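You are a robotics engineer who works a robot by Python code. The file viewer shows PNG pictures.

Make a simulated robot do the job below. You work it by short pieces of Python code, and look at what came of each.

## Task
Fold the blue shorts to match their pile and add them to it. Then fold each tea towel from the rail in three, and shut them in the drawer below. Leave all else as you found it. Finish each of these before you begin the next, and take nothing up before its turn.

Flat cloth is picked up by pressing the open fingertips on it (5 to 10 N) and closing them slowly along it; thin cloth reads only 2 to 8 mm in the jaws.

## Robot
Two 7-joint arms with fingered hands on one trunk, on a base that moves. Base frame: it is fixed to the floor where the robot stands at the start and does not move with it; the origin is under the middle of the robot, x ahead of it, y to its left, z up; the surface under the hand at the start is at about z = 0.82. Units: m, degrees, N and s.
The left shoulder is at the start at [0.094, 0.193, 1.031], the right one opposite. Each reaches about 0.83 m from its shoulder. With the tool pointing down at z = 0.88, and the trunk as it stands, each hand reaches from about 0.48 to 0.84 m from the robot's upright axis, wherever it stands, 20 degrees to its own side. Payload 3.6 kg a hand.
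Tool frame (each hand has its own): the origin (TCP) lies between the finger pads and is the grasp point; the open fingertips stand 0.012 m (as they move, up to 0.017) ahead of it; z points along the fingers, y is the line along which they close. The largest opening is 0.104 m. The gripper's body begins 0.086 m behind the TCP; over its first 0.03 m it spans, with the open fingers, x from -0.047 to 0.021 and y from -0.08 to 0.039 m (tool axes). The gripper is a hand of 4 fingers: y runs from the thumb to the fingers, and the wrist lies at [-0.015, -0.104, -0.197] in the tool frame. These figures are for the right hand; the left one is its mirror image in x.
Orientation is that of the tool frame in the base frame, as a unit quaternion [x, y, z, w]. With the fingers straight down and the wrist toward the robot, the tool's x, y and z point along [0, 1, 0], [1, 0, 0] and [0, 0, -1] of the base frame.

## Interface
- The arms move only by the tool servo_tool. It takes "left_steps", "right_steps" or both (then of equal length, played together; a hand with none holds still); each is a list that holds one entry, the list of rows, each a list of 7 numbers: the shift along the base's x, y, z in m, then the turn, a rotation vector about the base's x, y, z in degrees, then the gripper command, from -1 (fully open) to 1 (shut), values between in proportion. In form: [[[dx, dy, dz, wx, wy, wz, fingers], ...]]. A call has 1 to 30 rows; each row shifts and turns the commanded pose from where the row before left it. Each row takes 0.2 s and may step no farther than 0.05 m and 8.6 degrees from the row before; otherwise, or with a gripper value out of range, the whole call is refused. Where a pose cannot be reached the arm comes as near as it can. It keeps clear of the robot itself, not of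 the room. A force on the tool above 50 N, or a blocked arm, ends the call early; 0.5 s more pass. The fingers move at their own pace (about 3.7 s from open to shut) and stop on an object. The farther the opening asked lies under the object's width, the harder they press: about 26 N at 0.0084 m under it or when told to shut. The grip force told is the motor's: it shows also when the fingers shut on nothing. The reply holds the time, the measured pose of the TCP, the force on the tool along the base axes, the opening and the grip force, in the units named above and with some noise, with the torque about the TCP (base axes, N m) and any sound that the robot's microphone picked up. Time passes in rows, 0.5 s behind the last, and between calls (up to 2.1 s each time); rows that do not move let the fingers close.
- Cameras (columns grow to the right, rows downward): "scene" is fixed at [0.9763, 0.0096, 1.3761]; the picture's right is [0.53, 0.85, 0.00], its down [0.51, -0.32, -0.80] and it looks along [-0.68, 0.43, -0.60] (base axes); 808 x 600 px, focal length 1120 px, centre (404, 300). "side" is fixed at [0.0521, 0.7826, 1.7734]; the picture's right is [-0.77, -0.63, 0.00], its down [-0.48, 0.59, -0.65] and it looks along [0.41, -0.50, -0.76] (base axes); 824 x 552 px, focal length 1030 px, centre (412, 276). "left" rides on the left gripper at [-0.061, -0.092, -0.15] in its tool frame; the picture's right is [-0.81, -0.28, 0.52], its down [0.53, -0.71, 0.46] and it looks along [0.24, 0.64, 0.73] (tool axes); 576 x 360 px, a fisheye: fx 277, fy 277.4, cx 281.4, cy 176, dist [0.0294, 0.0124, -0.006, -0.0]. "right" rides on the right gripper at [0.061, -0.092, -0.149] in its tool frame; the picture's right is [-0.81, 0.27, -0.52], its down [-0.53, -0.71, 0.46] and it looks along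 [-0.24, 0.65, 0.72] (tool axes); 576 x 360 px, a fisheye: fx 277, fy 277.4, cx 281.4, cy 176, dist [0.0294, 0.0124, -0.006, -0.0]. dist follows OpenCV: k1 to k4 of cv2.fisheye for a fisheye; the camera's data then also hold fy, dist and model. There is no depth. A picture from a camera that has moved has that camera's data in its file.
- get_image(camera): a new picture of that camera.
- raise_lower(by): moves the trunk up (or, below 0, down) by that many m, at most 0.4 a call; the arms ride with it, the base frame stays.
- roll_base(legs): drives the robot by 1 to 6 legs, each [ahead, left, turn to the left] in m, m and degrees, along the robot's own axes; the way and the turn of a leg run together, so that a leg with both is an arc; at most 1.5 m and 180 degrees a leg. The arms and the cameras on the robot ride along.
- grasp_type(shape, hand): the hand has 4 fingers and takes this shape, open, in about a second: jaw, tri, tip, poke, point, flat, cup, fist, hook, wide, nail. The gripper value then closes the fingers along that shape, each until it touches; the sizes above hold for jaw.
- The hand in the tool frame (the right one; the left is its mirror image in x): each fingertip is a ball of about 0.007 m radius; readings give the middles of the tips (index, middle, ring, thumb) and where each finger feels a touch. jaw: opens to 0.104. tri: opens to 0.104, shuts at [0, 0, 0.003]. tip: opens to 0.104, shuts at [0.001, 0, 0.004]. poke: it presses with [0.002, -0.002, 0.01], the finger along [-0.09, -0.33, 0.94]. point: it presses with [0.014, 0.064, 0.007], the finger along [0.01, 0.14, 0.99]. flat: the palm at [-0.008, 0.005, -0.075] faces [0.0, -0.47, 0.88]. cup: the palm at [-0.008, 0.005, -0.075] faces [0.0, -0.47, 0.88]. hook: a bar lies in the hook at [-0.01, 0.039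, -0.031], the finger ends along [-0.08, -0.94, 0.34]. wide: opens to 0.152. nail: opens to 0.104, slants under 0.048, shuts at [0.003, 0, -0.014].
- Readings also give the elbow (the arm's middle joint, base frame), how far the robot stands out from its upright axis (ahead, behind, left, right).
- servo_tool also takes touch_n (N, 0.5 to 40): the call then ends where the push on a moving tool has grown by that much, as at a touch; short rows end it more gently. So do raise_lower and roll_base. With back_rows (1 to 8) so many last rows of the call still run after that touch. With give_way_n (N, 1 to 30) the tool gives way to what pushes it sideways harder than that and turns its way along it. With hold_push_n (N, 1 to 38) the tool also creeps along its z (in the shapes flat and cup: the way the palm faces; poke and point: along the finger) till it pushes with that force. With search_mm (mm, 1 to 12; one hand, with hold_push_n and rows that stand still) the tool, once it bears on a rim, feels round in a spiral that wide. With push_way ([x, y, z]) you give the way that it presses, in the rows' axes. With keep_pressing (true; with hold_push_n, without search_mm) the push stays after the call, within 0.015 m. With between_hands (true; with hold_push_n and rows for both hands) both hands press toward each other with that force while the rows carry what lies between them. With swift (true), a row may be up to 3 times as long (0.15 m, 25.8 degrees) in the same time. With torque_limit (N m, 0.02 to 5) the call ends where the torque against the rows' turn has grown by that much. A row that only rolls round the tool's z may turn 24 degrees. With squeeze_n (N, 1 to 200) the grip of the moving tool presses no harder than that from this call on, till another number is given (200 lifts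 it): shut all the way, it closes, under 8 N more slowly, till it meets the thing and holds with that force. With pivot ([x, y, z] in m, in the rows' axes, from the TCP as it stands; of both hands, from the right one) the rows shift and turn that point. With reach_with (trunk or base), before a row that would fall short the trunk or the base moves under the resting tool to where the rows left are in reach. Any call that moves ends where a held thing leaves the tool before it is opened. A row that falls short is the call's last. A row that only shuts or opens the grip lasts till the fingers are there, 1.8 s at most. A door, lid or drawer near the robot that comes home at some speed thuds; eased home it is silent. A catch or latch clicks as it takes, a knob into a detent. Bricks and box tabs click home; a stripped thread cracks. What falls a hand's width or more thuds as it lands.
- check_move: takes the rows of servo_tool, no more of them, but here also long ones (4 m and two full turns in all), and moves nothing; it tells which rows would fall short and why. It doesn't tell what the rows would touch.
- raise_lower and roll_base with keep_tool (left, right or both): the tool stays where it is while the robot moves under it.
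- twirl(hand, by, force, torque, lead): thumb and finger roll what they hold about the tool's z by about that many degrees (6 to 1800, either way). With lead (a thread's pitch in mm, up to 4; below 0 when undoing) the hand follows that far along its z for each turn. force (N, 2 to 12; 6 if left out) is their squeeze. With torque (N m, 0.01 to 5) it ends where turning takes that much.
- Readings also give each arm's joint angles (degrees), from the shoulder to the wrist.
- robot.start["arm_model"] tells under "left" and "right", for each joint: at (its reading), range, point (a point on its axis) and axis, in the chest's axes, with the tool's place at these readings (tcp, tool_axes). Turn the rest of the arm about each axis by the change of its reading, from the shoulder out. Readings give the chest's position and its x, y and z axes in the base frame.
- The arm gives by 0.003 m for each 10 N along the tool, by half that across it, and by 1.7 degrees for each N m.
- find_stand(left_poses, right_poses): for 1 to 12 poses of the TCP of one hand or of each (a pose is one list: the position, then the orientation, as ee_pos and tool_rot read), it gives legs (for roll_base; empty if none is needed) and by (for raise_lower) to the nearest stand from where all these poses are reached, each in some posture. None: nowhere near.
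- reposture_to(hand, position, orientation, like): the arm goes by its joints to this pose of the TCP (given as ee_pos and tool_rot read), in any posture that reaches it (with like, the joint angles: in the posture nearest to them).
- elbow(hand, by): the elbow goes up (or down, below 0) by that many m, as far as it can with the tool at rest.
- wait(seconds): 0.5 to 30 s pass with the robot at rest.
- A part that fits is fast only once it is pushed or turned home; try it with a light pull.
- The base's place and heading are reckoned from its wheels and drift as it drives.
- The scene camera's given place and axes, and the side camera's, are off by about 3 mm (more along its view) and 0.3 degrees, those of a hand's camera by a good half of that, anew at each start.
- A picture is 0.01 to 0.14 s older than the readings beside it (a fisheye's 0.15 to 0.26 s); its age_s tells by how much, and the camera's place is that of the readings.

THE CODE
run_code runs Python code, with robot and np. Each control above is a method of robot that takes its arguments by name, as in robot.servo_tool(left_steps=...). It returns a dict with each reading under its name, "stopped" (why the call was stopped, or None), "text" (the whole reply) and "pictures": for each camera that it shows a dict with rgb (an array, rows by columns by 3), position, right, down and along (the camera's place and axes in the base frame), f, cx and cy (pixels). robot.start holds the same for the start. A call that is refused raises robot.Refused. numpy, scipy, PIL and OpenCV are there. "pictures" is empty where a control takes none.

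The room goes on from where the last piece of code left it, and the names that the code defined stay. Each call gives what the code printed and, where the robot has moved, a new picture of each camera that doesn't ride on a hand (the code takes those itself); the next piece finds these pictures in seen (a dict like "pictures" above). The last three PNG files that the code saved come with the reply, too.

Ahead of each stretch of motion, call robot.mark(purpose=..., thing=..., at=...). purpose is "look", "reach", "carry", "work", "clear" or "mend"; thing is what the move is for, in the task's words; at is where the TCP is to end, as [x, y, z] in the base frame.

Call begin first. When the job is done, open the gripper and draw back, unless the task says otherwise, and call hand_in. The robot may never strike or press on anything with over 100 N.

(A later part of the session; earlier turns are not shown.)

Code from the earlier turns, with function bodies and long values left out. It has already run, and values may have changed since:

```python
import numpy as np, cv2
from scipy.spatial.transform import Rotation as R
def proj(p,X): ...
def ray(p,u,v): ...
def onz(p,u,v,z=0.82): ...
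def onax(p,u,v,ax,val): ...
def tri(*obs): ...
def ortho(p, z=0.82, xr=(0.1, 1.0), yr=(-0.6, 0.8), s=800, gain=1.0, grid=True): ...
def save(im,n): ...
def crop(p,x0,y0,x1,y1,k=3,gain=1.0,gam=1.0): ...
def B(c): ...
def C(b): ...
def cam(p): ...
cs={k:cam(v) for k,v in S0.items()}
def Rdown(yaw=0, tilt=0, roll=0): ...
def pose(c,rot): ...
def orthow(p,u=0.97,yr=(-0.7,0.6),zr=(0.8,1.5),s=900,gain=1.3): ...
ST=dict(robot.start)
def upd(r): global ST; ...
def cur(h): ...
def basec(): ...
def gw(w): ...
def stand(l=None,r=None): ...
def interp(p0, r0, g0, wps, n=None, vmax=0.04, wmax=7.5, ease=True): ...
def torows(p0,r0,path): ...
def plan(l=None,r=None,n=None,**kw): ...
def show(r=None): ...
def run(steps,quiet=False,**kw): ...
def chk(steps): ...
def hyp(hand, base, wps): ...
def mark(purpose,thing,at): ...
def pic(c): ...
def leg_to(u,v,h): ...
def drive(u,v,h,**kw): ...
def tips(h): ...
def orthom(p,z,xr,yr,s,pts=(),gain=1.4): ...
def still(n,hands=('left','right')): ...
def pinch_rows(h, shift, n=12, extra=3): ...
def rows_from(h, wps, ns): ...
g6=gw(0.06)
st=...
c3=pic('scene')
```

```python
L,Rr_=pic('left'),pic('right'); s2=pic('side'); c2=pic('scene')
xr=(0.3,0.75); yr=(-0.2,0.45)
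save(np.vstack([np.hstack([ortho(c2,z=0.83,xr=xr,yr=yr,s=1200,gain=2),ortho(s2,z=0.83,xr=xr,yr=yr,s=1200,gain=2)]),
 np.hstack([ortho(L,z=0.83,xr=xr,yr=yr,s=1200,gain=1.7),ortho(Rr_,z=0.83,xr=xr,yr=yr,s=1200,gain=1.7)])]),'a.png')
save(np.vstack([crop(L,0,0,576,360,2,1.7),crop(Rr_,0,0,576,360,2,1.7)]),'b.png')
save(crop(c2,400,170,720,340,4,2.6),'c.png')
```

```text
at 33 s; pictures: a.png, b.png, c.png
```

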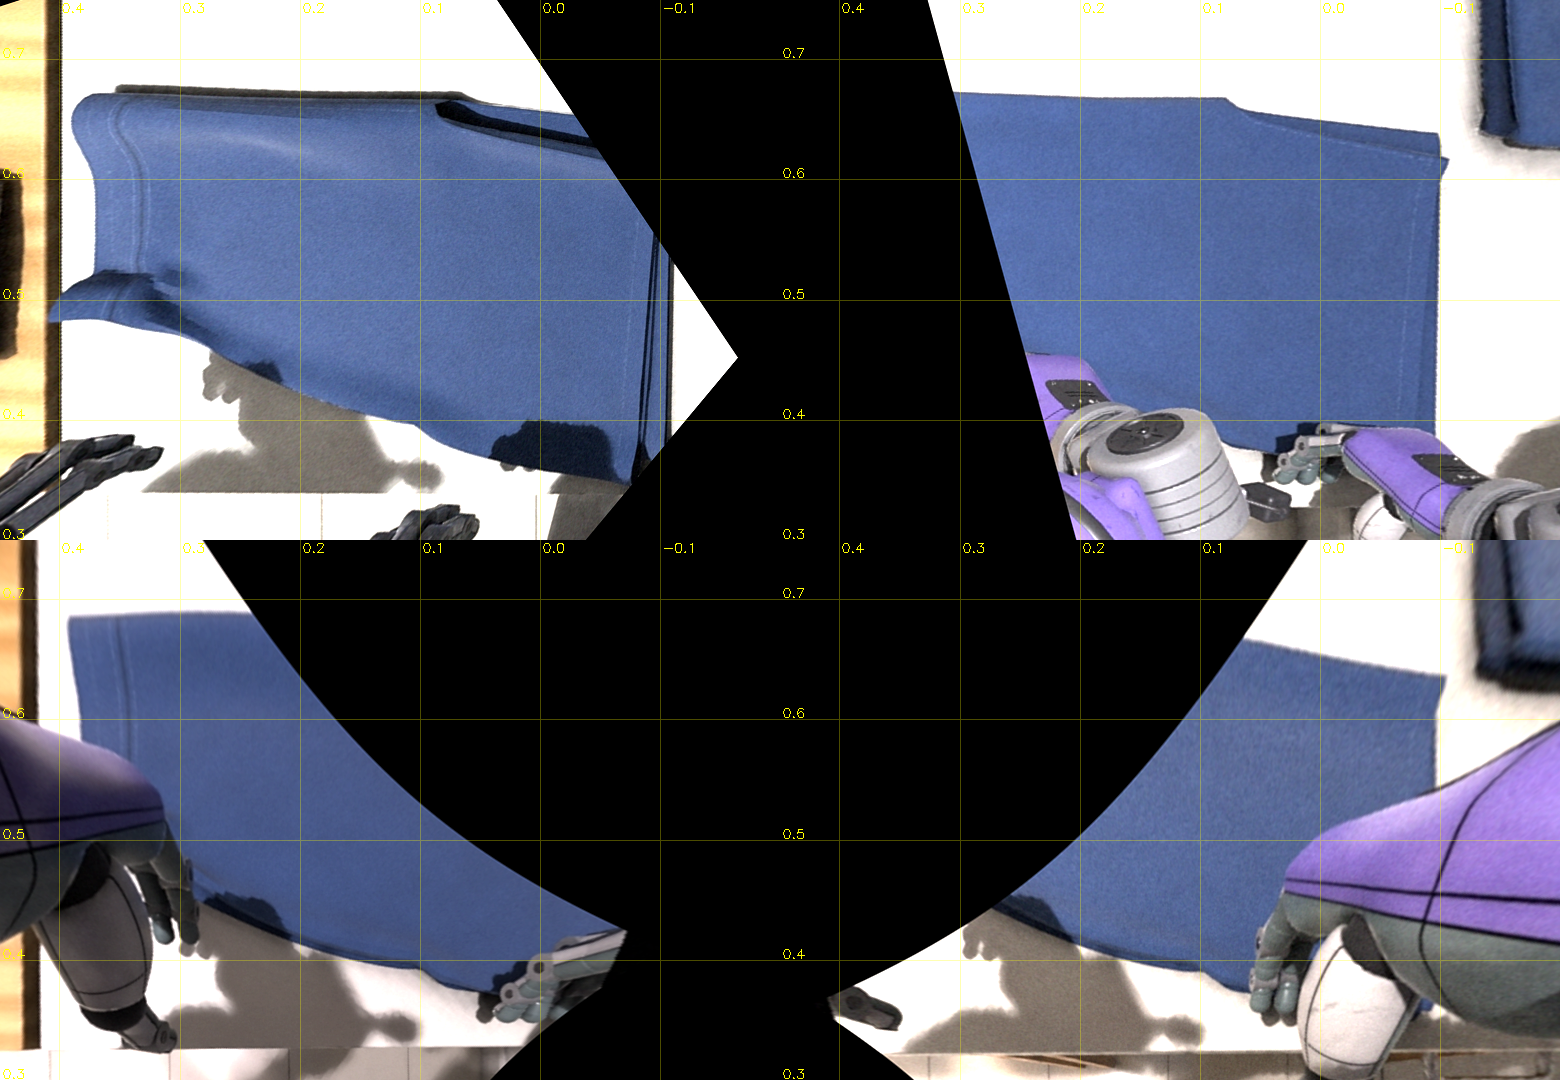

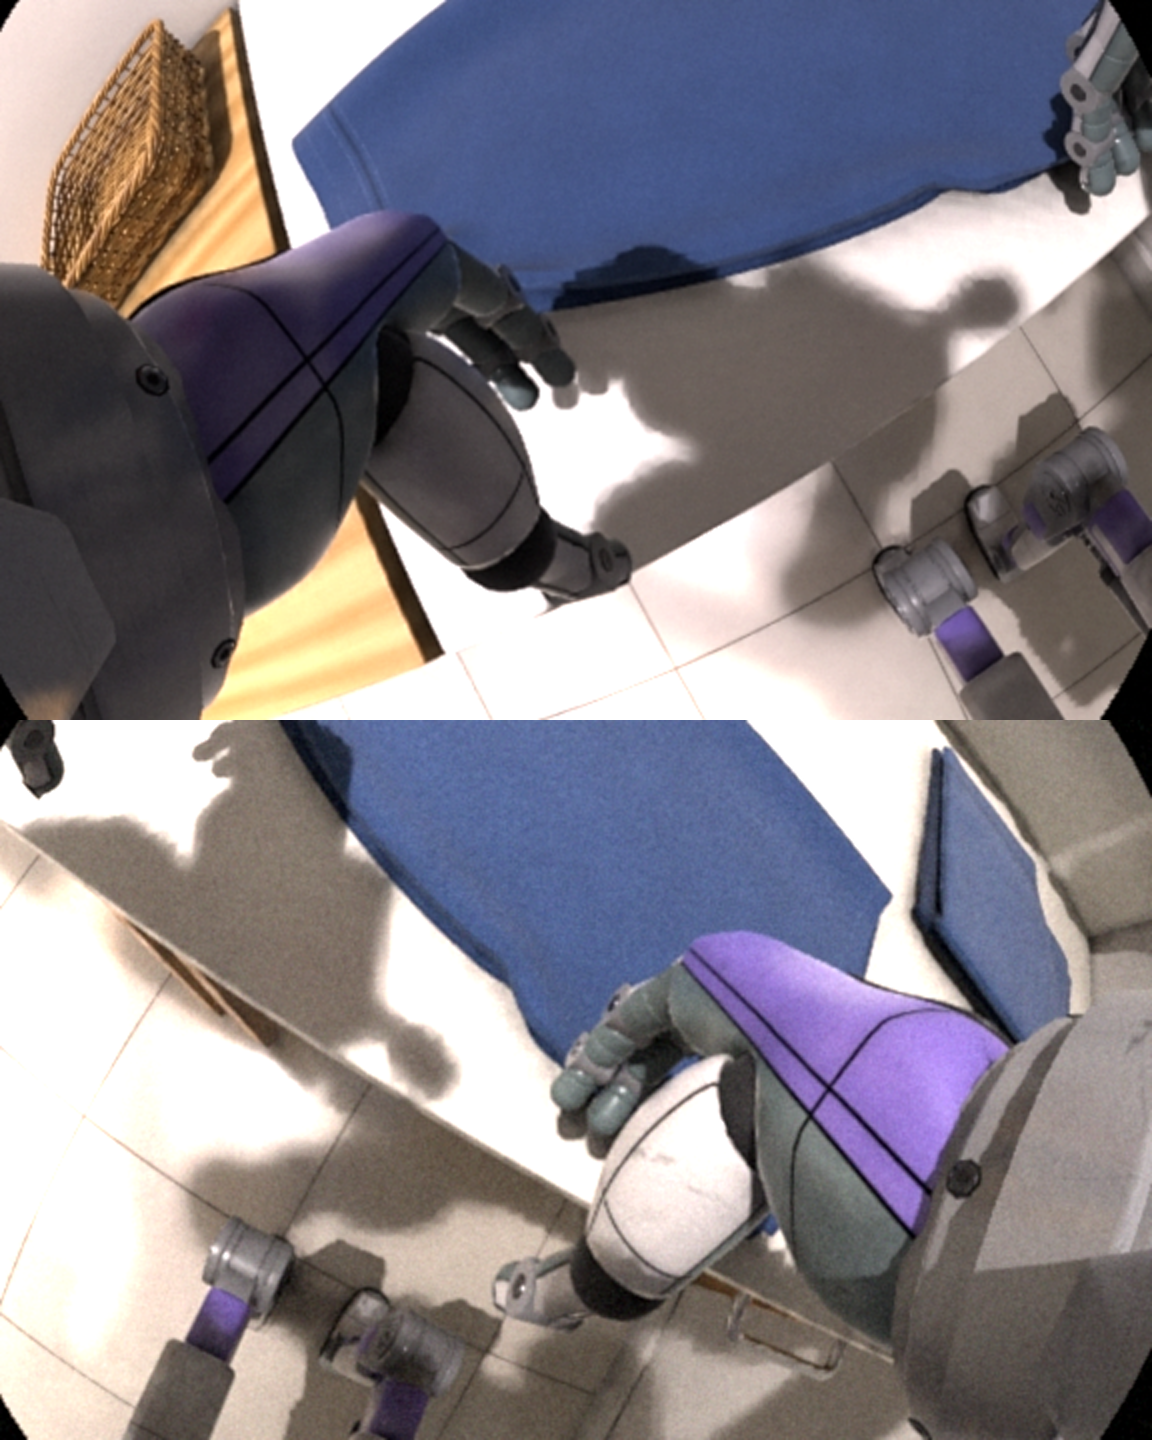

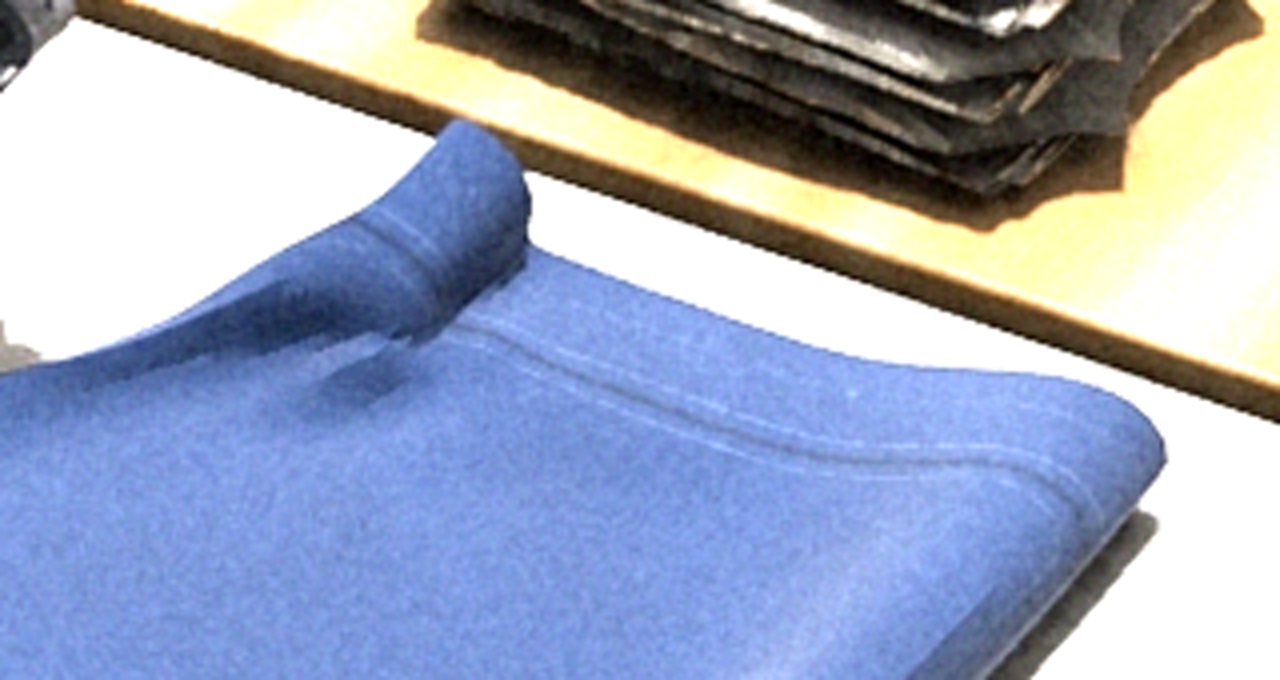

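```python
# head corner from two side pictures at two base places
pa=dict(cs['side']); pa['position']=cs['side']['position']-np.array([0.16,0.052,0])
pb=dict(cs['side']); pb['position']=cs['side']['position']-np.array([-0.018,0.049,0])
print('head corner rel',tri((pa,491,170),(pb,750,215)),tri((pa,494,197),(pb,747,243)))
def TiltV(rot,t):  # tilt about the counter's v axis, fingers toward +u
    return R.from_euler('y',-t,degrees=True)*rot
def first(s): return s.split('\n')[0][:230]
for base in [(-0.018,0.049,0),(-0.02,0.12,-25),(0.0,0.18,-30),(-0.05,0.1,-20)]:
    print(base)
    print('  L',first(hyp('left',base,[([0.5,0.1,0.92],Rdown(-50)),([0.575,-0.055,0.87],Rdown(-85)),([0.575,-0.055,0.835],Rdown(-85))])))
    print('  R',first(hyp('right',base,[([0.40,-0.02,0.9],Rdown(-30)),([0.40,-0.045,0.87],Rdown(-55)),([0.40,-0.045,0.835],Rdown(-55))])))
```

```text
head corner rel (array([0.2927, 0.117 , 1.2739]), [[0.1, -0.2], [-0.0, 0.1]]) (array([0.2886, 0.1191, 1.2498]), [[-0.0, 0.2], [0.1, -0.3]])
(-0.018, 0.049, 0)
  L left hand would fall short: row 2, 3 (row 2: joint 2 at its end (1 is at the shoulder); short by 0.109 m and 21.0 degrees; another posture of the arm reaches the last pose; with reach_with the robot looks for a place from which th
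  R every row is in reach
(-0.02, 0.12, -25)
  L every row is in reach
  R every row is in reach
(0.0, 0.18, -30)
  L every row is in reach
  R every row is in reach
(-0.05, 0.1, -20)
  L left hand would fall short: row 2, 3 (row 2: joint 2 at its end (1 is at the shoulder); short by 0.003 m and 1.0 degrees; another posture of the arm reaches the last pose; with reach_with the robot looks for a place from which the
  R every row is in reach
at 33 s; pictures: scene, side
```

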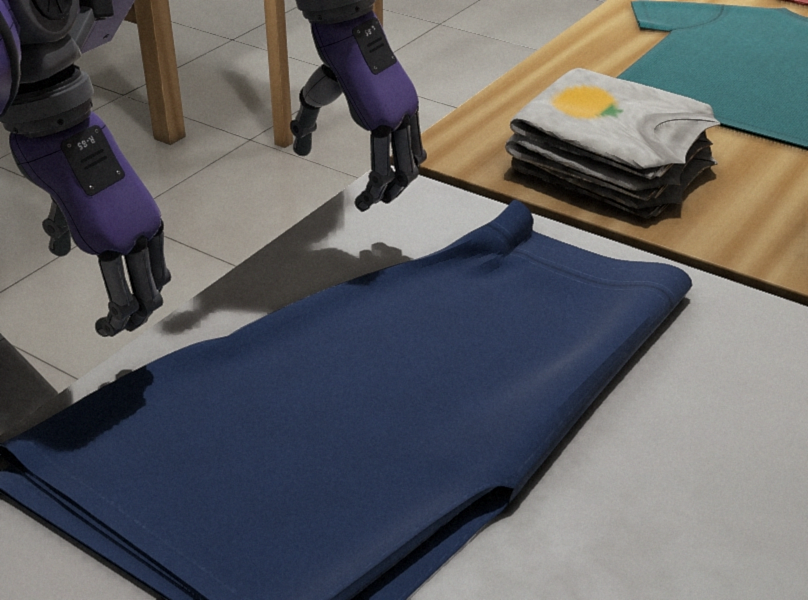

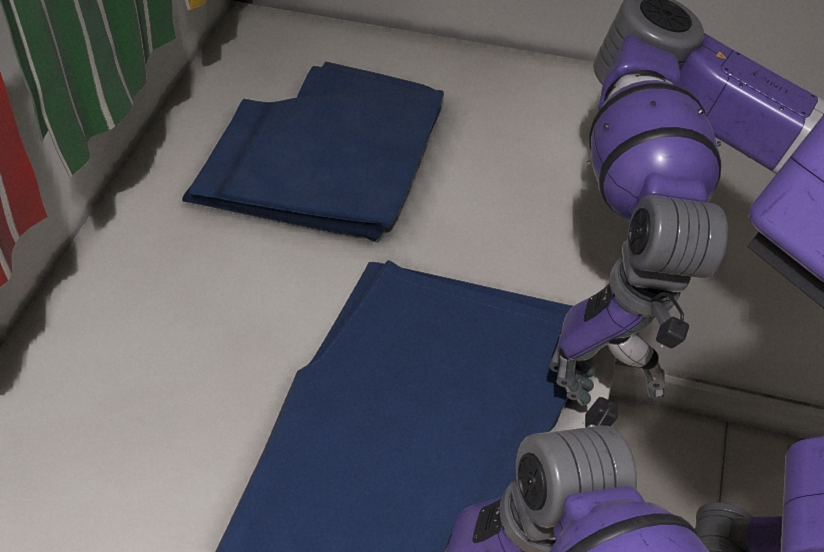

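```python
def hyp2(stages):
    # stages: list of (base,[(pl,ql,pr,qr),...]) ; all moved into the present base's frame
    b0=basec(); PL=[];PR=[]
    for base,wps in stages:
        Rr=R.from_euler('z',b0[2]-base[2],degrees=True)
        f=lambda p,q:(Rr.apply(np.array(p,float)-[base[0],base[1],0])+[b0[0],b0[1],0],Rr*q,0)
        for pl,ql,pr,qr in wps: PL.append(f(pl,ql)); PR.append(f(pr,qr))
    t=robot.check_move(left_steps=[torows(*cur('left'),PL)],right_steps=[torows(*cur('right'),PR)])['text']
    return ' || '.join(l[:260] for l in t.split('\n') if 'fingertips' not in l)
def hem_pair(cu,cv,z,ang,yl,yr_,tilt,d=0.175):
    # ang: direction the hem points to (-90 at the pick, 0 on the pile)
    e=np.array([-np.sin(np.radians(ang)),np.cos(np.radians(ang)),0]); c=np.array([cu,cv,z])
    T=R.from_rotvec(-e*tilt,degrees=True)
    return (c+e*d/2,T*Rdown(yl),c-e*d/2,T*Rdown(yr_))
def carry(tl):
    return [hem_pair(0.4875,-0.05,0.90,-90,-80,-50,0),hem_pair(0.4875,-0.05,0.835,-90,-80,-50,0),hem_pair(0.49,-0.03,0.95,-90,-80,-50,5),hem_pair(0.5,0.0,1.15,-80,-70,-40,15),
     hem_pair(0.48,-0.08,1.30,-55,-55,-20,tl),hem_pair(0.42,-0.22,1.31,-25,-35,5,tl),hem_pair(0.36,-0.317,1.30,0,-20,25,tl),hem_pair(0.45,-0.317,1.19,0,-20,25,tl),hem_pair(0.53,-0.317,1.11,0,-20,25,tl)]
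def lay(): return [hem_pair(0.53,-0.317,1.11,0,-20,25,25),hem_pair(0.65,-0.317,0.99,0,-15,25,15),hem_pair(0.75,-0.317,0.88,0,-15,25,0)]
for b1 in [(-0.08,0.12,-30),(-0.13,0.1,-30),(-0.12,0.06,-25)]:
  for tl in (20,35):
    print(b1,tl,hyp2([(b1,carry(tl)),((0.06,0.0,b1[2]),lay())]))
```

```text
(-0.08, 0.12, -30) 20 left hand would fall short: row 5, 6, 7, 8, 9, 10, 11, 12 (row 5: joint 2 at its end (1 is at the shoulder); short by 0.016 m and 1.0 degrees; another posture of the arm reaches the last pose; with reach_with the robot looks for a place from which the rows are || right hand would fall short: row 7, 8, 9, 12 (row 7: the arm is stretched; short by 0.048 m and 9.0 degrees; no clear posture reaches the last pose from here; it does with the base 0.2 m ahead and 0.0 to the left; with reach_with the robot looks for a place fr
(-0.08, 0.12, -30) 35 left hand would fall short: row 6, 7, 8, 9, 10, 11, 12 (row 6: joint 2 at its end (1 is at the shoulder); short by 0.058 m and 9.0 degrees; another posture of the arm reaches the last pose; with reach_with the robot looks for a place from which the rows are in || right hand would fall short: row 12 (row 12: the arm is stretched; short by 0.071 m and 7.0 degrees; no clear posture reaches the last pose from here; it does with the base 0.2 m ahead and 0.0 to the left; with reach_with the robot looks for a place from which
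(-0.13, 0.1, -30) 20 left hand would fall short: row 5, 6, 7, 8, 9, 10, 11, 12 (row 5: joint 2 at its end (1 is at the shoulder); short by 0.066 m and 6.0 degrees; another posture of the arm reaches the last pose; with reach_with the robot looks for a place from which the rows are || right hand would fall short: row 7, 8, 9, 10, 12 (row 7: joint 1 at its end (1 is at the shoulder); short by 0.09 m and 17.0 degrees; no clear posture reaches the last pose from here; it does with the base 0.2 m ahead and 0.0 to the left; with reach_with the r
(-0.13, 0.1, -30) 35 left hand would fall short: row 6, 7, 8, 9, 10, 11, 12 (row 6: joint 2 at its end (1 is at the shoulder); short by 0.047 m and 8.0 degrees; another posture of the arm reaches the last pose; with reach_with the robot looks for a place from which the rows are in || right hand would fall short: row 9, 12 (row 9: the arm is stretched; short by 0.092 m and 0.0 degrees; no clear posture reaches the last pose from here; it does with the base 0.2 m ahead and 0.0 to the left; with reach_with the robot looks for a place from whi
(-0.12, 0.06, -25) 20 left hand would fall short: row 5, 6, 7, 8, 9, 10, 11, 12 (row 5: joint 2 at its end (1 is at the shoulder); short by 0.071 m and 7.0 degrees; another posture of the arm reaches the last pose; with reach_with the robot looks for a place from which the rows are || right hand would fall short: row 7, 8, 9, 12 (row 7: joint 1 at its end (1 is at the shoulder); short by 0.02 m and 4.0 degrees; no clear posture reaches the last pose from here; it does with the base 0.1 m ahead and 0.0 to the left; it does with the tool turn
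(-0.12, 0.06, -25) 35 left hand would fall short: row 6, 7, 8, 9, 10, 11, 12 (row 6: joint 2 at its end (1 is at the shoulder); short by 0.044 m and 7.0 degrees; another posture of the arm reaches the last pose; with reach_with the robot looks for a place from which the rows are in || right hand would fall short: row 12 (row 12: the arm is stretched; short by 0.05 m and 5.0 degrees; no clear posture reaches the last pose from here; it does with the base 0.1 m ahead and 0.0 to the left; it does with the tool turned by [15.0, -26.0, 0.0] degr
at 33 s; pictures: scene, side
```

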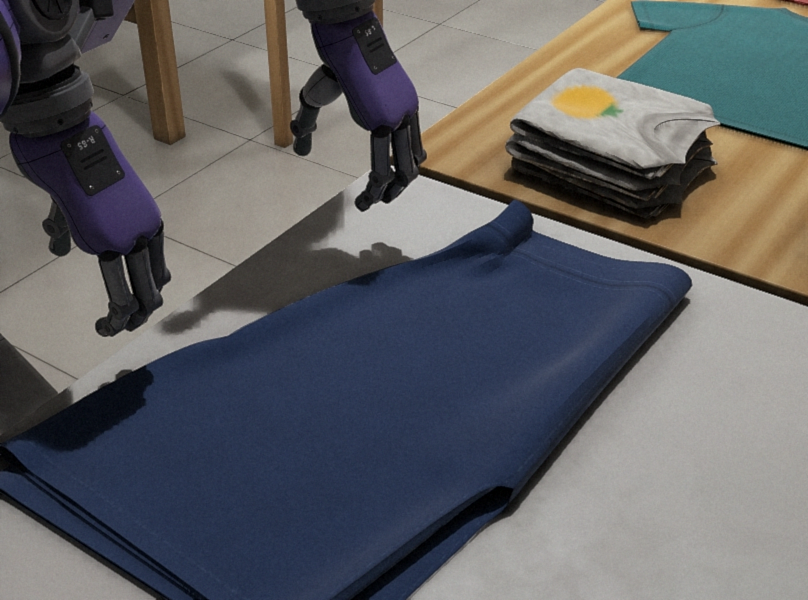

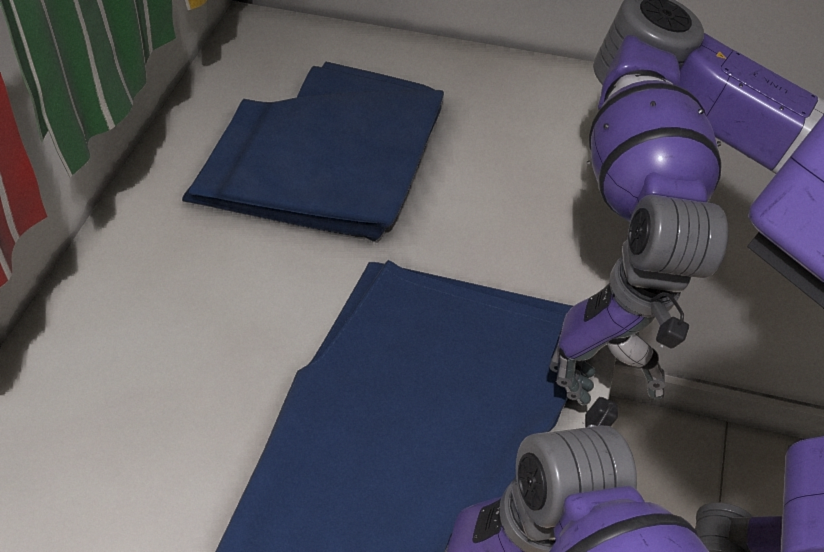

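```python
MY=np.diag([1,-1,1.]); MX=np.diag([-1,1,1.])
def torel(base,p,q):
    Rr=R.from_euler('z',-base[2],degrees=True); return Rr.apply(np.array(p,float)-[base[0],base[1],0]),Rr*q
def fromrel(base,p,q):
    Rr=R.from_euler('z',base[2],degrees=True); return Rr.apply(p)+[base[0],base[1],0],Rr*q
def hypm(stages):
    b0=basec(); out=[]
    for side in (0,1):
        P_=[]
        for base,wps in stages:
            for w in wps:
                p,q=torel(base,w[2*side],w[2*side+1])
                if side==0: p=MY@p; q=R.from_matrix(MY@q.as_matrix()@MX)
                P_.append(fromrel(b0,p,q)+(0,))
        t=robot.check_move(right_steps=[torows(*cur('right'),P_)])['text']
        out.append(('L(m): ' if side==0 else 'R: ')+t.split('\n')[0][:150])
    return '\n    '.join(out)
for b1 in [(-0.05,0.08,-30),(-0.1,0.05,-30),(-0.12,0.03,-22),(-0.15,0.0,-15)]:
  for tl in (35,50):
    print(b1,tl,'\n   ',hypm([(b1,carry(tl)),((0.12,-0.05,b1[2]),lay())]))
```

```text
(-0.05, 0.08, -30) 35 
    L(m): right hand would fall short: row 7 (row 7: joint 1, 6 at its end (1 is at the shoulder); short by 0.008 m and 1.0 degrees; another posture of the arm 
    R: right hand would fall short: row 1, 2, 3, 4, 5, 6 (row 1: the arm would meet the other arm; short by 0.017 m and 3.0 degrees; another posture of the a
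(-0.05, 0.08, -30) 50 
    L(m): every row is in reach
    R: right hand would fall short: row 1, 2, 3, 4, 5, 6, 7 (row 1: the arm would meet the other arm; short by 0.017 m and 3.0 degrees; another posture of th
(-0.1, 0.05, -30) 35 
    L(m): every row is in reach
    R: right hand would fall short: row 1, 2, 3, 4, 5 (row 1: the arm would meet the other arm; short by 0.071 m and 10.0 degrees; another posture of the arm
(-0.1, 0.05, -30) 50 
    L(m): every row is in reach
    R: right hand would fall short: row 1, 2, 3, 4, 5, 6 (row 1: the arm would meet the other arm; short by 0.071 m and 10.0 degrees; another posture of the 
(-0.12, 0.03, -22) 35 
    L(m): right hand would fall short: row 10 (row 10: the arm would meet the robot's body; short by 0.009 m and 0.0 degrees; another posture of the arm reaches
    R: right hand would fall short: row 3, 4, 5, 6, 7, 8 (row 3: the arm would meet the other arm; short by 0.086 m and 3.0 degrees; another posture of the a
(-0.12, 0.03, -22) 50 
    L(m): right hand would fall short: row 10 (row 10: the arm would meet the robot's body; short by 0.012 m and 1.0 degrees; another posture of the arm reaches
    R: right hand would fall short: row 3, 4, 5, 6, 7, 8, 9 (row 3: the arm would meet the other arm; short by 0.086 m and 3.0 degrees; another posture of th
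(-0.15, 0.0, -15) 35 
    L(m): right hand would fall short: row 4, 5, 10 (row 4: the arm is stretched; short by 0.113 m and 8.0 degrees; another posture of the arm reaches the last 
    R: right hand would fall short: row 4 (row 4: joint 2 at its end (1 is at the shoulder); short by 0.025 m and 2.0 degrees; another posture of the arm rea
(-0.15, 0.0, -15) 50 
    L(m): right hand would fall short: row 4, 5, 10 (row 4: the arm is stretched; short by 0.113 m and 8.0 degrees; another posture of the arm reaches the last 
    R: right hand would fall short: row 4 (row 4: joint 2 at its end (1 is at the shoulder); short by 0.025 m and 2.0 degrees; another posture of the arm rea
at 33 s; pictures: scene, side
```

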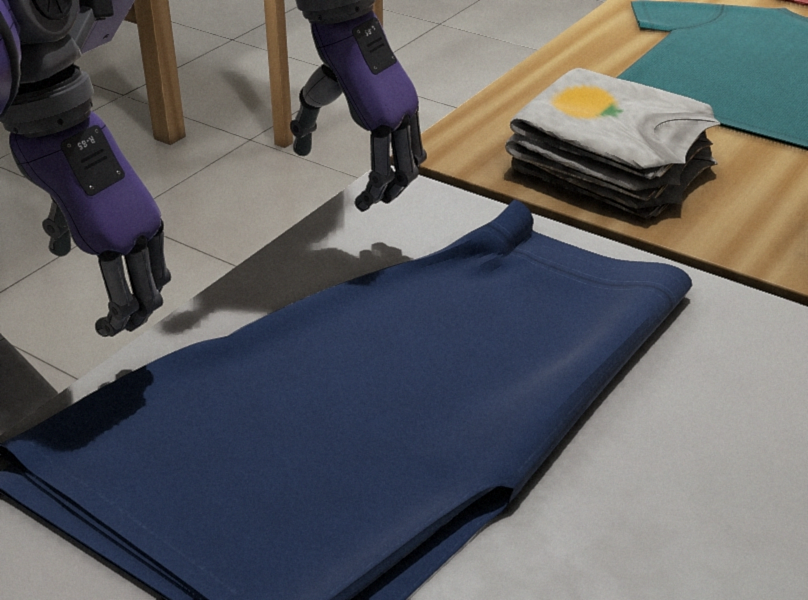

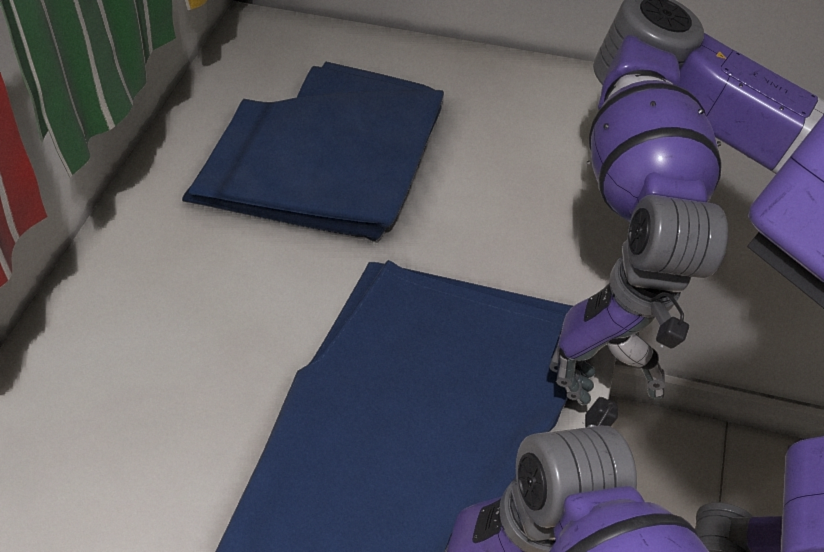

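```python
from scipy.optimize import least_squares
AM=robot.start['arm_model']
def fk(h,q):
    m=AM[h]; Rm=np.eye(3); t=np.zeros(3); pts=[]
    for i in range(7):
        pt=np.array(m['point'][i]); ax=np.array(m['axis'][i]); ax=ax/np.linalg.norm(ax)
        pts.append(Rm@pt+t)
        Ri=R.from_rotvec(ax*np.radians(q[i]-m['at'][i])).as_matrix()
        t=t+Rm@(pt-Ri@pt); Rm=Rm@Ri
    return Rm@np.array(m['tcp'])+t, Rm@np.array(m['tool_axes']).T, np.array(pts)
CH0=(np.array([0.0781,0,1.0428]),np.array([[0.8058,0,-0.5923],[0,1,0],[0.5923,0,0.8058]]).T)
def chest_at(base,ch=None):
    ch=ch or CH0; Rr=R.from_euler('z',base[2],degrees=True).as_matrix()
    return Rr@ch[0]+[base[0],base[1],0],Rr@ch[1]
def fkw(h,q,base,ch=None):
    o,M=chest_at(base,ch); p,Rm,pts=fk(h,q); return M@p+o,M@Rm,pts@M.T+o
def ik(h,p,rot,base,q0,wq=0.002,ez=None,ch=None):
    rg=np.array(AM[h]['range']); q0=np.clip(np.array(q0,float),rg[:,0]+1,rg[:,1]-1); Rt=rot.as_matrix()
    def f(q):
        pp,Rm,pts=fkw(h,q,base,ch)
        e=[(pp-p)*10,R.from_matrix(Rm@Rt.T).as_rotvec()*2,np.radians(q-q0)*wq]
        if ez is not None: e.append([(pts[3][2]-ez)*0.5])
        return np.concatenate(e)
    s=least_squares(f,q0,bounds=(rg[:,0],rg[:,1])); pp,Rm,pts=fkw(h,s.x,base,ch)
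    return s.x.round(0),round(float(np.linalg.norm(pp-p)),4),pts[3].round(2),pts[5].round(2)
for h in('left','right'):
    print(fkw(h,ST[h+'_joint angles'],basec())[0].round(3),cur(h)[0].round(3),fkw(h,ST[h+'_joint angles'],basec())[2][3].round(3),C(ST[h+'_elbow']).round(3))
b1=(-0.08,0.10,-30); b2=(0.12,-0.04,-30)
ql=[135,35,-90,90,80,-70,60]; qr=ST['right_joint angles']
for b,ws in((b1,carry(40)),(b2,lay())):
  for w in ws:
    a=ik('left',w[0],w[1],b,ql); c=ik('right',w[2],w[3],b,qr); ql=a[0]; qr=c[0]
    print(*a,'|',*c)
```

```text
[0.373 0.286 0.887] [0.374 0.284 0.89 ] [0.17  0.527 1.121] [0.171 0.526 1.124]
[0.321 0.057 0.887] [0.322 0.056 0.89 ] [ 0.368 -0.241  1.095] [ 0.369 -0.242  1.098]
[126.  47. -76.  77.  99. -68. -21.] 0.0 [0.4  0.28 1.03] [0.57 0.06 1.1 ] | [145.  -1. -95.  97.  74. -99. 116.] 0.0 [ 0.18 -0.23  1.13] [0.32 0.02 1.1 ]
[119.  48. -78.  79.  97. -61. -23.] 0.0 [0.4  0.29 1.01] [0.57 0.06 1.03] | [ 139.   -2. -101.   98.   69.  -95.  120.] 0.0 [ 0.19 -0.23  1.09] [0.32 0.02 1.03]
[128.  51. -72.  78. 104. -70. -23.] 0.0 [0.4  0.3  1.05] [0.57 0.09 1.14] | [ 150.   -7.  -92.   90.   78. -105.  112.] 0.0 [ 0.18 -0.19  1.15] [0.32 0.06 1.14]
[148.  48. -67.  64. 106. -83. -16.] 0.0 [0.39 0.3  1.12] [0.56 0.17 1.31] | [ 170.  -15.  -83.   63.   79. -110.   76.] 0.0 [ 0.14 -0.13  1.24] [0.32 0.09 1.32]
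[156.  48. -63.  79.  87. -66.  13.] 0.0 [0.37 0.31 1.16] [0.45 0.15 1.38] | [ 170.    5.  -71.   76.   56. -100.   42.] 0.0 [ 0.1  -0.22  1.25] [ 0.24 -0.02  1.4 ]
[168.  26. -75.  86.  60. -86.  50.] 0.0 [0.34 0.21 1.23] [ 0.29 -0.02  1.4 ] | [154.  33. -54.  80.  72. -78.   7.] 0.0 [ 0.03 -0.36  1.17] [ 0.18 -0.28  1.41]
[ 170.   -7.  -72.   63.   45. -109.   54.] 0.0 [0.25 0.06 1.25] [ 0.16 -0.18  1.39] | [149.  34. -38.  51.  93. -82. -36.] 0.0 [ 0.03 -0.37  1.15] [ 0.17 -0.46  1.39]
[ 155.    5.  -79.   81.   38. -104.   63.] 0.0 [0.33 0.08 1.19] [ 0.25 -0.18  1.28] | [133.  32. -39.  57.  91. -68. -39.] 0.0 [ 0.06 -0.38  1.08] [ 0.26 -0.46  1.28]
[146.  11. -85.  81.  32. -93.  66.] 0.0 [0.37 0.1  1.14] [ 0.33 -0.18  1.2 ] | [128.  22. -40.  43.  91. -60. -52.] 0.0 [ 0.11 -0.35  1.06] [ 0.34 -0.46  1.2 ]
[ 166.   23.  -80.  121.   76. -115.   95.] 0.0 [0.54 0.05 1.23] [ 0.36 -0.18  1.25] | [124.  48. -41. 108.  89. -76.   2.] 0.0 [ 0.19 -0.56  1.04] [ 0.37 -0.46  1.25]
[150.  35. -93. 118.  61. -99.  92.] 0.0 [0.59 0.09 1.14] [ 0.51 -0.19  1.16] | [118.  32. -53.  87.  80. -71.  -7.] 0.0 [ 0.27 -0.52  1.01] [ 0.51 -0.46  1.16]
[137.  38. -96.  95.  62. -79.  75.] 0.0 [0.61 0.1  1.07] [ 0.65 -0.19  1.08] | [123.   2. -57.  29.  80. -71. -34.] 0.0 [ 0.38 -0.4   1.03] [ 0.66 -0.46  1.08]
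at 33 s; pictures: none, as the robot has not moved
```

```python
for uv in [(165,143),(283,147),(375,88)]: print('chair leg',onz(cs['scene'],*uv,0).round(2))
def P2(pl,yl,pr,yr_,tl=0,tr=0): return (np.array(pl,float),Rdown(yl,tl),np.array(pr,float),Rdown(yr_,tr))
fold2=[P2([0.585,-0.055,0.90],-75,[0.40,-0.05,0.90],-55),P2([0.585,-0.055,0.835],-75,[0.40,-0.05,0.835],-55),
       P2([0.585,0.10,0.97],-70,[0.40,0.10,0.97],-40),P2([0.585,0.27,0.86],-60,[0.40,0.27,0.86],-20),P2([0.585,0.27,0.92],-60,[0.40,0.27,0.92],-20),
       P2([0.63,0.14,0.9],-85,[0.43,0.14,0.9],-60),P2([0.63,0.14,0.835],-85,[0.43,0.14,0.835],-60),
       hem_pair(0.53,0.2,1.0,-90,-85,-60,10,0.2),hem_pair(0.53,0.15,1.14,-60,-60,-35,25,0.2),hem_pair(0.53,0.0,1.15,-20,-30,0,35,0.2)]
lay2=[hem_pair(0.80,-0.28,1.15,0,-15,20,35,0.2),hem_pair(0.885,-0.28,1.12,0,-15,20,40,0.2),hem_pair(0.77,-0.28,1.0,0,-15,20,25,0.2),hem_pair(0.65,-0.28,0.88,0,-15,20,10,0.2)]
for b1,b2 in [((-0.08,0.25,-30),(0.2,0.0,-25)),((-0.05,0.22,-30),(0.2,-0.02,-20))]:
    print(hypm([(b1,fold2),(b2,lay2)]))
    ql=[135,35,-90,90,80,-70,60]; qr=ST['right_joint angles']
    for b,ws in((b1,fold2),(b2,lay2)):
      for w in ws:
        a=ik('left',w[0],w[1],b,ql); c=ik('right',w[2],w[3],b,qr); ql=a[0]; qr=c[0]
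        print(*a,'|',*c)
```

```text
chair leg [-1.02  1.36  0.  ]
chair leg [-0.76  1.52  0.  ]
chair leg [-0.76  1.92  0.  ]
L(m): every row is in reach
    R: right hand would fall short: row 4, 5, 6, 7, 8, 9 (row 4: the arm would meet the other arm; short by 0.189 m and 19.0 degrees; another posture of the 
[128.  17. -78.  45.  94. -65. -19.] 0.0 [0.4  0.27 1.05] [0.57 0.05 1.1 ] | [143.  19. -97. 101.  69. -95. 105.] 0.0 [ 0.12 -0.18  1.11] [0.33 0.03 1.1 ]
[122.  19. -79.  48.  92. -59. -19.] 0.0 [0.4  0.28 1.01] [0.57 0.05 1.03] | [ 137.   19. -102.  102.   63.  -92.  109.] 0.0 [ 0.13 -0.18  1.08] [0.33 0.03 1.03]
[133.  45. -75.  75.  95. -74.  -9.] 0.0 [0.4  0.42 1.07] [0.56 0.2  1.17] | [149.   2. -88.  96.  77. -99. 102.] 0.0 [ 0.16 -0.09  1.15] [0.31 0.16 1.17]
[122.  75. -79.  95.  96. -60. -11.] 0.0 [0.34 0.57 1.03] [0.55 0.37 1.06] | [141. -21. -95.  89.  67. -87. 102.] 0.0 [0.21 0.02 1.1 ] [0.3  0.29 1.06]
[128.  73. -76.  93.  98. -69. -10.] 0.0 [0.34 0.56 1.04] [0.55 0.37 1.12] | [146. -20. -88.  87.  72. -91.  98.] 0.0 [0.2  0.02 1.13] [0.3  0.29 1.12]
[126.  43. -74.  57. 106. -76. -43.] 0.0 [0.41 0.41 1.04] [0.64 0.25 1.1 ] | [ 143.  -14.  -94.   79.   76. -104.  119.] 0.0 [ 0.2  -0.02  1.11] [0.36 0.22 1.1 ]
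[119.  44. -75.  59. 106. -69. -46.] 0.0 [0.41 0.42 1.01] [0.64 0.25 1.03] | [ 137.  -15. -100.   80.   72. -100.  123.] 0.0 [ 0.21 -0.02  1.08] [0.36 0.22 1.03]
[132.  51. -68.  56. 113. -83. -46.] 0.0 [0.4  0.46 1.06] [0.64 0.34 1.18] | [ 157.  -23.  -90.   69.   81. -110.  112.] 0.0159 [0.18 0.05 1.17] [0.34 0.29 1.18]
[142.  60. -64.  77. 100. -69.  -9.] 0.0 [0.37 0.51 1.09] [0.54 0.36 1.27] | [ 170.   -8.  -90.   76.   72. -100.   79.] 0.0 [ 0.13 -0.01  1.24] [0.31 0.21 1.28]
[142.  47. -67. 106.  48. -83.  50.] 0.0 [0.39 0.44 1.11] [0.39 0.19 1.25] | [155.  30. -88.  89.  65. -53.  39.] 0.0 [ 0.06 -0.2   1.17] [ 0.3  -0.08  1.26]
[ 148.   26.  -74.  101.   41. -103.   64.] 0.0 [0.66 0.12 1.14] [ 0.61 -0.14  1.26] | [143.  37. -73.  74.  92. -49.  -8.] 0.0 [ 0.36 -0.47  1.11] [ 0.61 -0.43  1.26]
[142.  29. -79.  93.  31. -88.  62.] 0.0 [0.67 0.14 1.12] [ 0.68 -0.14  1.21] | [137.  24. -71.  55.  94. -39. -22.] 0.0 [ 0.42 -0.43  1.09] [ 0.69 -0.43  1.21]
[ 134.   30.  -78.  115.   40. -105.   78.] 0.0 [0.68 0.13 1.08] [ 0.6  -0.14  1.14] | [132.  46. -78.  90.  86. -45.  -0.] 0.0 [ 0.33 -0.5   1.06] [ 0.6  -0.43  1.14]
[ 122.   24.  -81.  128.   46. -115.  100.] 0.0 [0.68 0.1  1.02] [ 0.52 -0.14  1.06] | [126.  62. -84. 111.  84. -49.   6.] 0.0 [ 0.25 -0.52  1.03] [ 0.52 -0.43  1.06]
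L(m): every row is in reach
    R: right hand would fall short: row 3, 4, 5, 6, 7, 8, 9 (row 3: the arm would meet the other arm; short by 0.01 m and 1.0 degrees; another posture of the
[128.  28. -80.  66.  92. -64.  -8.] 0.0 [0.44 0.3  1.05] [0.57 0.05 1.1 ] | [143.  19. -96. 108.  71. -99. 112.] 0.0 [ 0.15 -0.2   1.12] [0.33 0.03 1.1 ]
[122.  29. -82.  68.  89. -57.  -8.] 0.0 [0.44 0.31 1.01] [0.57 0.05 1.03] | [ 137.   18. -101.  110.   64.  -96.  117.] 0.0 [ 0.16 -0.2   1.08] [0.33 0.03 1.03]
[134.  53. -76.  87.  97. -73.  -5.] 0.0 [0.42 0.44 1.07] [0.56 0.2  1.17] | [ 150.   -0.  -85.  101.   79. -103.  108.] 0.0 [ 0.2  -0.11  1.16] [0.31 0.16 1.17]
[124.  83. -83. 103.  98. -59. -11.] 0.0 [0.34 0.57 1.03] [0.55 0.37 1.06] | [135. -23. -90.  93.  62. -95. 105.] 0.0037 [ 0.25 -0.    1.07] [0.3  0.28 1.06]
[130.  81. -79. 101. 100. -68. -10.] 0.0 [0.35 0.56 1.04] [0.55 0.37 1.12] | [153. -23. -90.  90.  79. -88. 104.] 0.0011 [0.22 0.01 1.16] [0.3  0.29 1.12]
[126.  53. -77.  72. 108. -73. -38.] 0.0 [0.43 0.44 1.04] [0.64 0.25 1.1 ] | [ 150.  -17.  -99.   84.   85. -100.  127.] 0.0 [ 0.23 -0.03  1.15] [0.36 0.22 1.1 ]
[119.  54. -78.  73. 107. -65. -41.] 0.0 [0.42 0.44 1.01] [0.64 0.25 1.03] | [ 144.  -18. -105.   85.   81.  -96.  131.] 0.0 [ 0.24 -0.02  1.11] [0.36 0.22 1.03]
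[132.  60. -69.  69. 117. -81. -42.] 0.0 [0.41 0.47 1.06] [0.64 0.34 1.18] | [ 162.  -23.  -90.   75.   89. -108.  118.] 0.0206 [0.2  0.02 1.19] [0.34 0.28 1.19]
[143.  67. -64.  86. 103. -69.  -7.] 0.0 [0.38 0.51 1.08] [0.54 0.36 1.27] | [ 170.  -10.  -85.   80.   73. -106.   83.] 0.0 [ 0.16 -0.03  1.24] [0.31 0.21 1.28]
[145.  52. -67. 114.  51. -86.  53.] 0.0 [0.41 0.44 1.11] [0.39 0.19 1.25] | [154.  32. -84.  98.  62. -60.  45.] 0.0 [ 0.08 -0.24  1.16] [ 0.3  -0.08  1.26]
[149.  24. -75. 100.  43. -99.  64.] 0.0 [0.64 0.13 1.15] [ 0.61 -0.14  1.26] | [143.  44. -73.  82.  87. -50.  -1.] 0.0 [ 0.37 -0.5   1.11] [ 0.61 -0.43  1.26]
[143.  26. -81.  92.  32. -85.  62.] 0.0 [0.65 0.14 1.12] [ 0.68 -0.14  1.21] | [137.  33. -73.  66.  87. -39. -11.] 0.0 [ 0.43 -0.46  1.09] [ 0.69 -0.43  1.21]
[ 136.   27.  -80.  114.   41. -102.   79.] 0.0 [0.66 0.14 1.08] [ 0.6  -0.14  1.14] | [132.  53. -78.  97.  81. -46.   6.] 0.0 [ 0.34 -0.52  1.06] [ 0.6  -0.43  1.14]
[ 124.   22.  -82.  128.   47. -112.   98.] 0.0 [0.67 0.11 1.02] [ 0.52 -0.14  1.06] | [126.  69. -84. 118.  80. -50.  12.] 0.0 [ 0.26 -0.54  1.03] [ 0.52 -0.43  1.06]
at 33 s; pictures: scene, side
```

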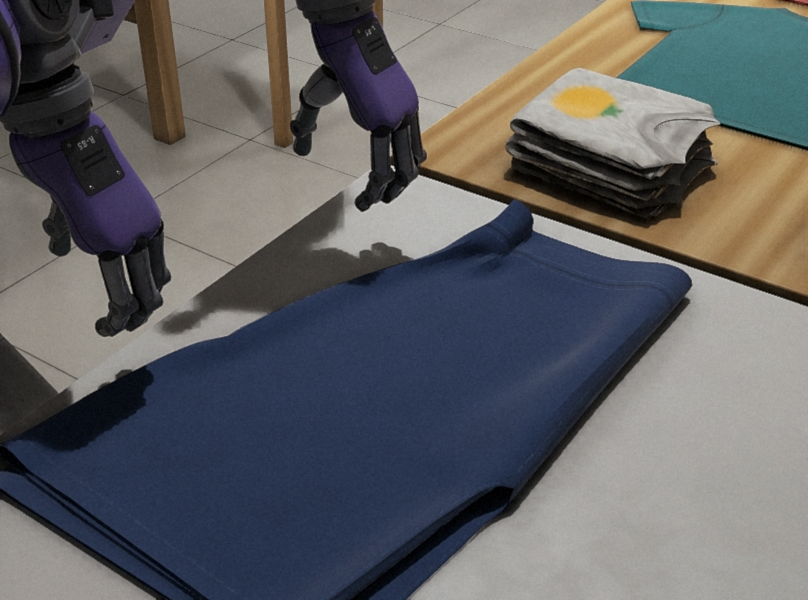

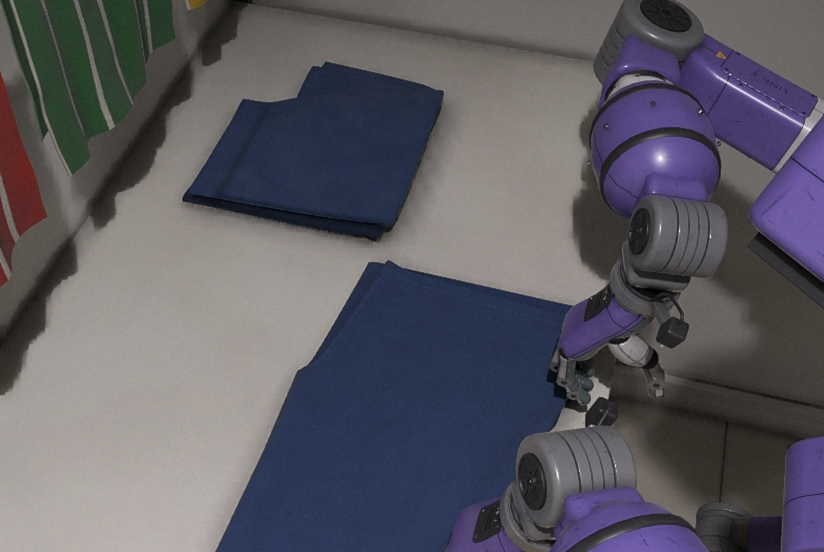

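```python
mark('reach','blue shorts, hem corners',[0.585,-0.055,0.95])
st=plan(l=[([0.43,0.28,0.98],Rdown(-15,-5),g6)],r=[([0.36,0.0,0.93],Rdown(-12,-8),g6)])
t=chk(st); r=run(st,quiet=True)
r=drive(-0.07,0.25,-22)
print(ik('left',np.array([0.575,-0.03,0.96]),Rdown(-70),basec(),[128,17,-78,45,94,-65,-19]))
```

```text
check: every row is in reach
left fingertips at the last pose, as now bent (base frame): [[0.317, 0.431, 0.973], [0.314, 0.447, 0.973], [0.312, 0.464, 0.977], [0.242, 0.425, 0.98]]
right fingertips at the last pose, as now bent (base frame): [[0.364, 0.16, 0.921], [0.367, 0.143, 0.921], [0.371, 0.128, 0.924], [0.292, 0.138, 0.932]]
left [0.4328 0.2792 0.9802] y [ 0.78 -0.62 -0.09] z [-0.07  0.06 -1.  ] F [0.2 0.  0. ] w 0.0593 gf 0.1 q [2.0, 110.3, 59.5, 126.2, 97.5, -72.8, 39.3] elb [0.28 0.61 1.13]
right [0.2554 0.0511 0.9301] y [ 0.8  -0.58 -0.14] z [-0.12  0.08 -0.99] F [-0.1  0.3  0. ] w 0.0588 gf 0.0 q [147.2, 32.0, -83.5, 137.4, 89.3, -102.4, 115.9] elb [ 0.12 -0.2   1.14]
base [ -0.069   0.248 -23.5  ] chest [1.000e-03 2.170e-01 1.044e+00] t 37.0
(array([135.,  12., -78.,  49.,  93., -69., -10.]), 0.0, array([0.39, 0.3 , 1.08]), array([0.55, 0.07, 1.16]))
at 37 s; pictures: scene, side
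```

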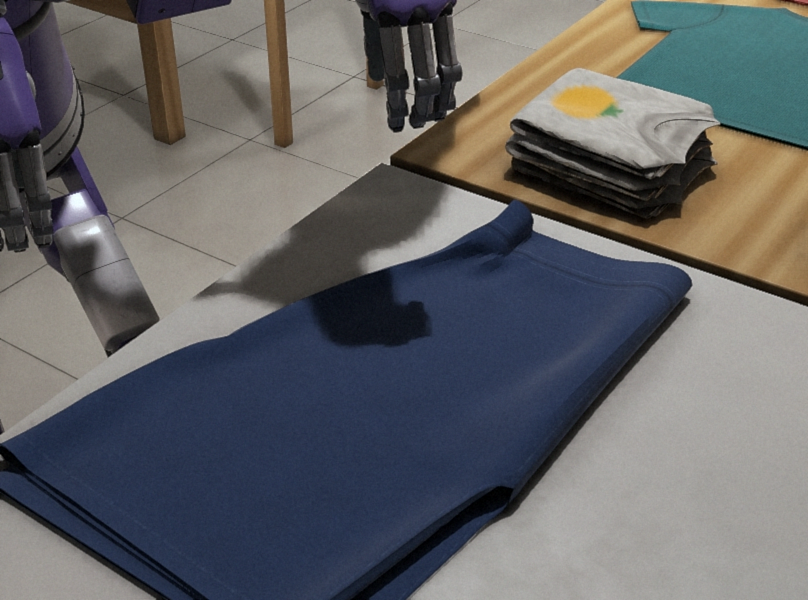

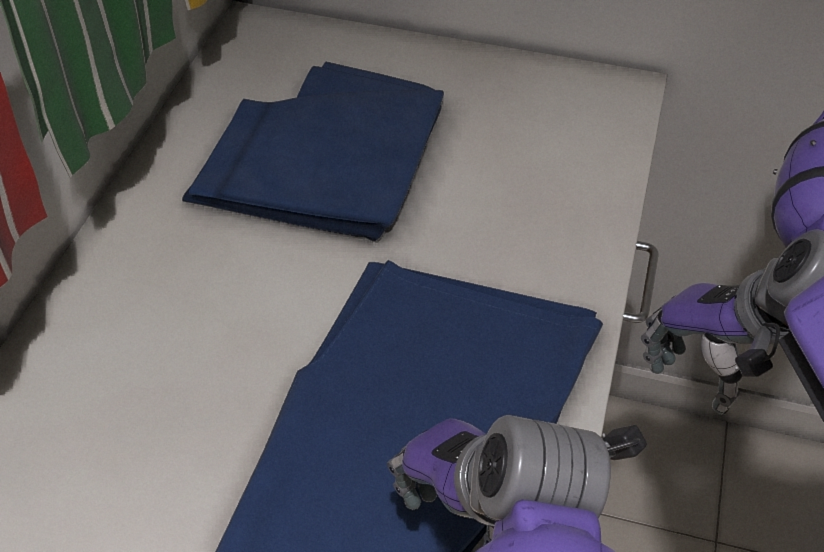

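```python
L,Rr_=pic('left'),pic('right'); s2=pic('side'); c2=pic('scene')
FrontPic=Rr_
save(np.vstack([crop(L,0,0,576,360,2,1.5),crop(Rr_,0,0,576,360,2,1.5)]),'a.png')
xr=(0.28,0.95); yr=(-0.5,0.15)
save(np.vstack([np.hstack([ortho(c2,z=0.825,xr=xr,yr=yr,s=1000,gain=1.7),ortho(s2,z=0.825,xr=xr,yr=yr,s=1000,gain=1.7)]),
 np.hstack([ortho(L,z=0.825,xr=xr,yr=yr,s=1000,gain=1.4),ortho(Rr_,z=0.825,xr=xr,yr=yr,s=1000,gain=1.4)])]),'b.png')
```

```text
at 37 s; pictures: a.png, b.png
```

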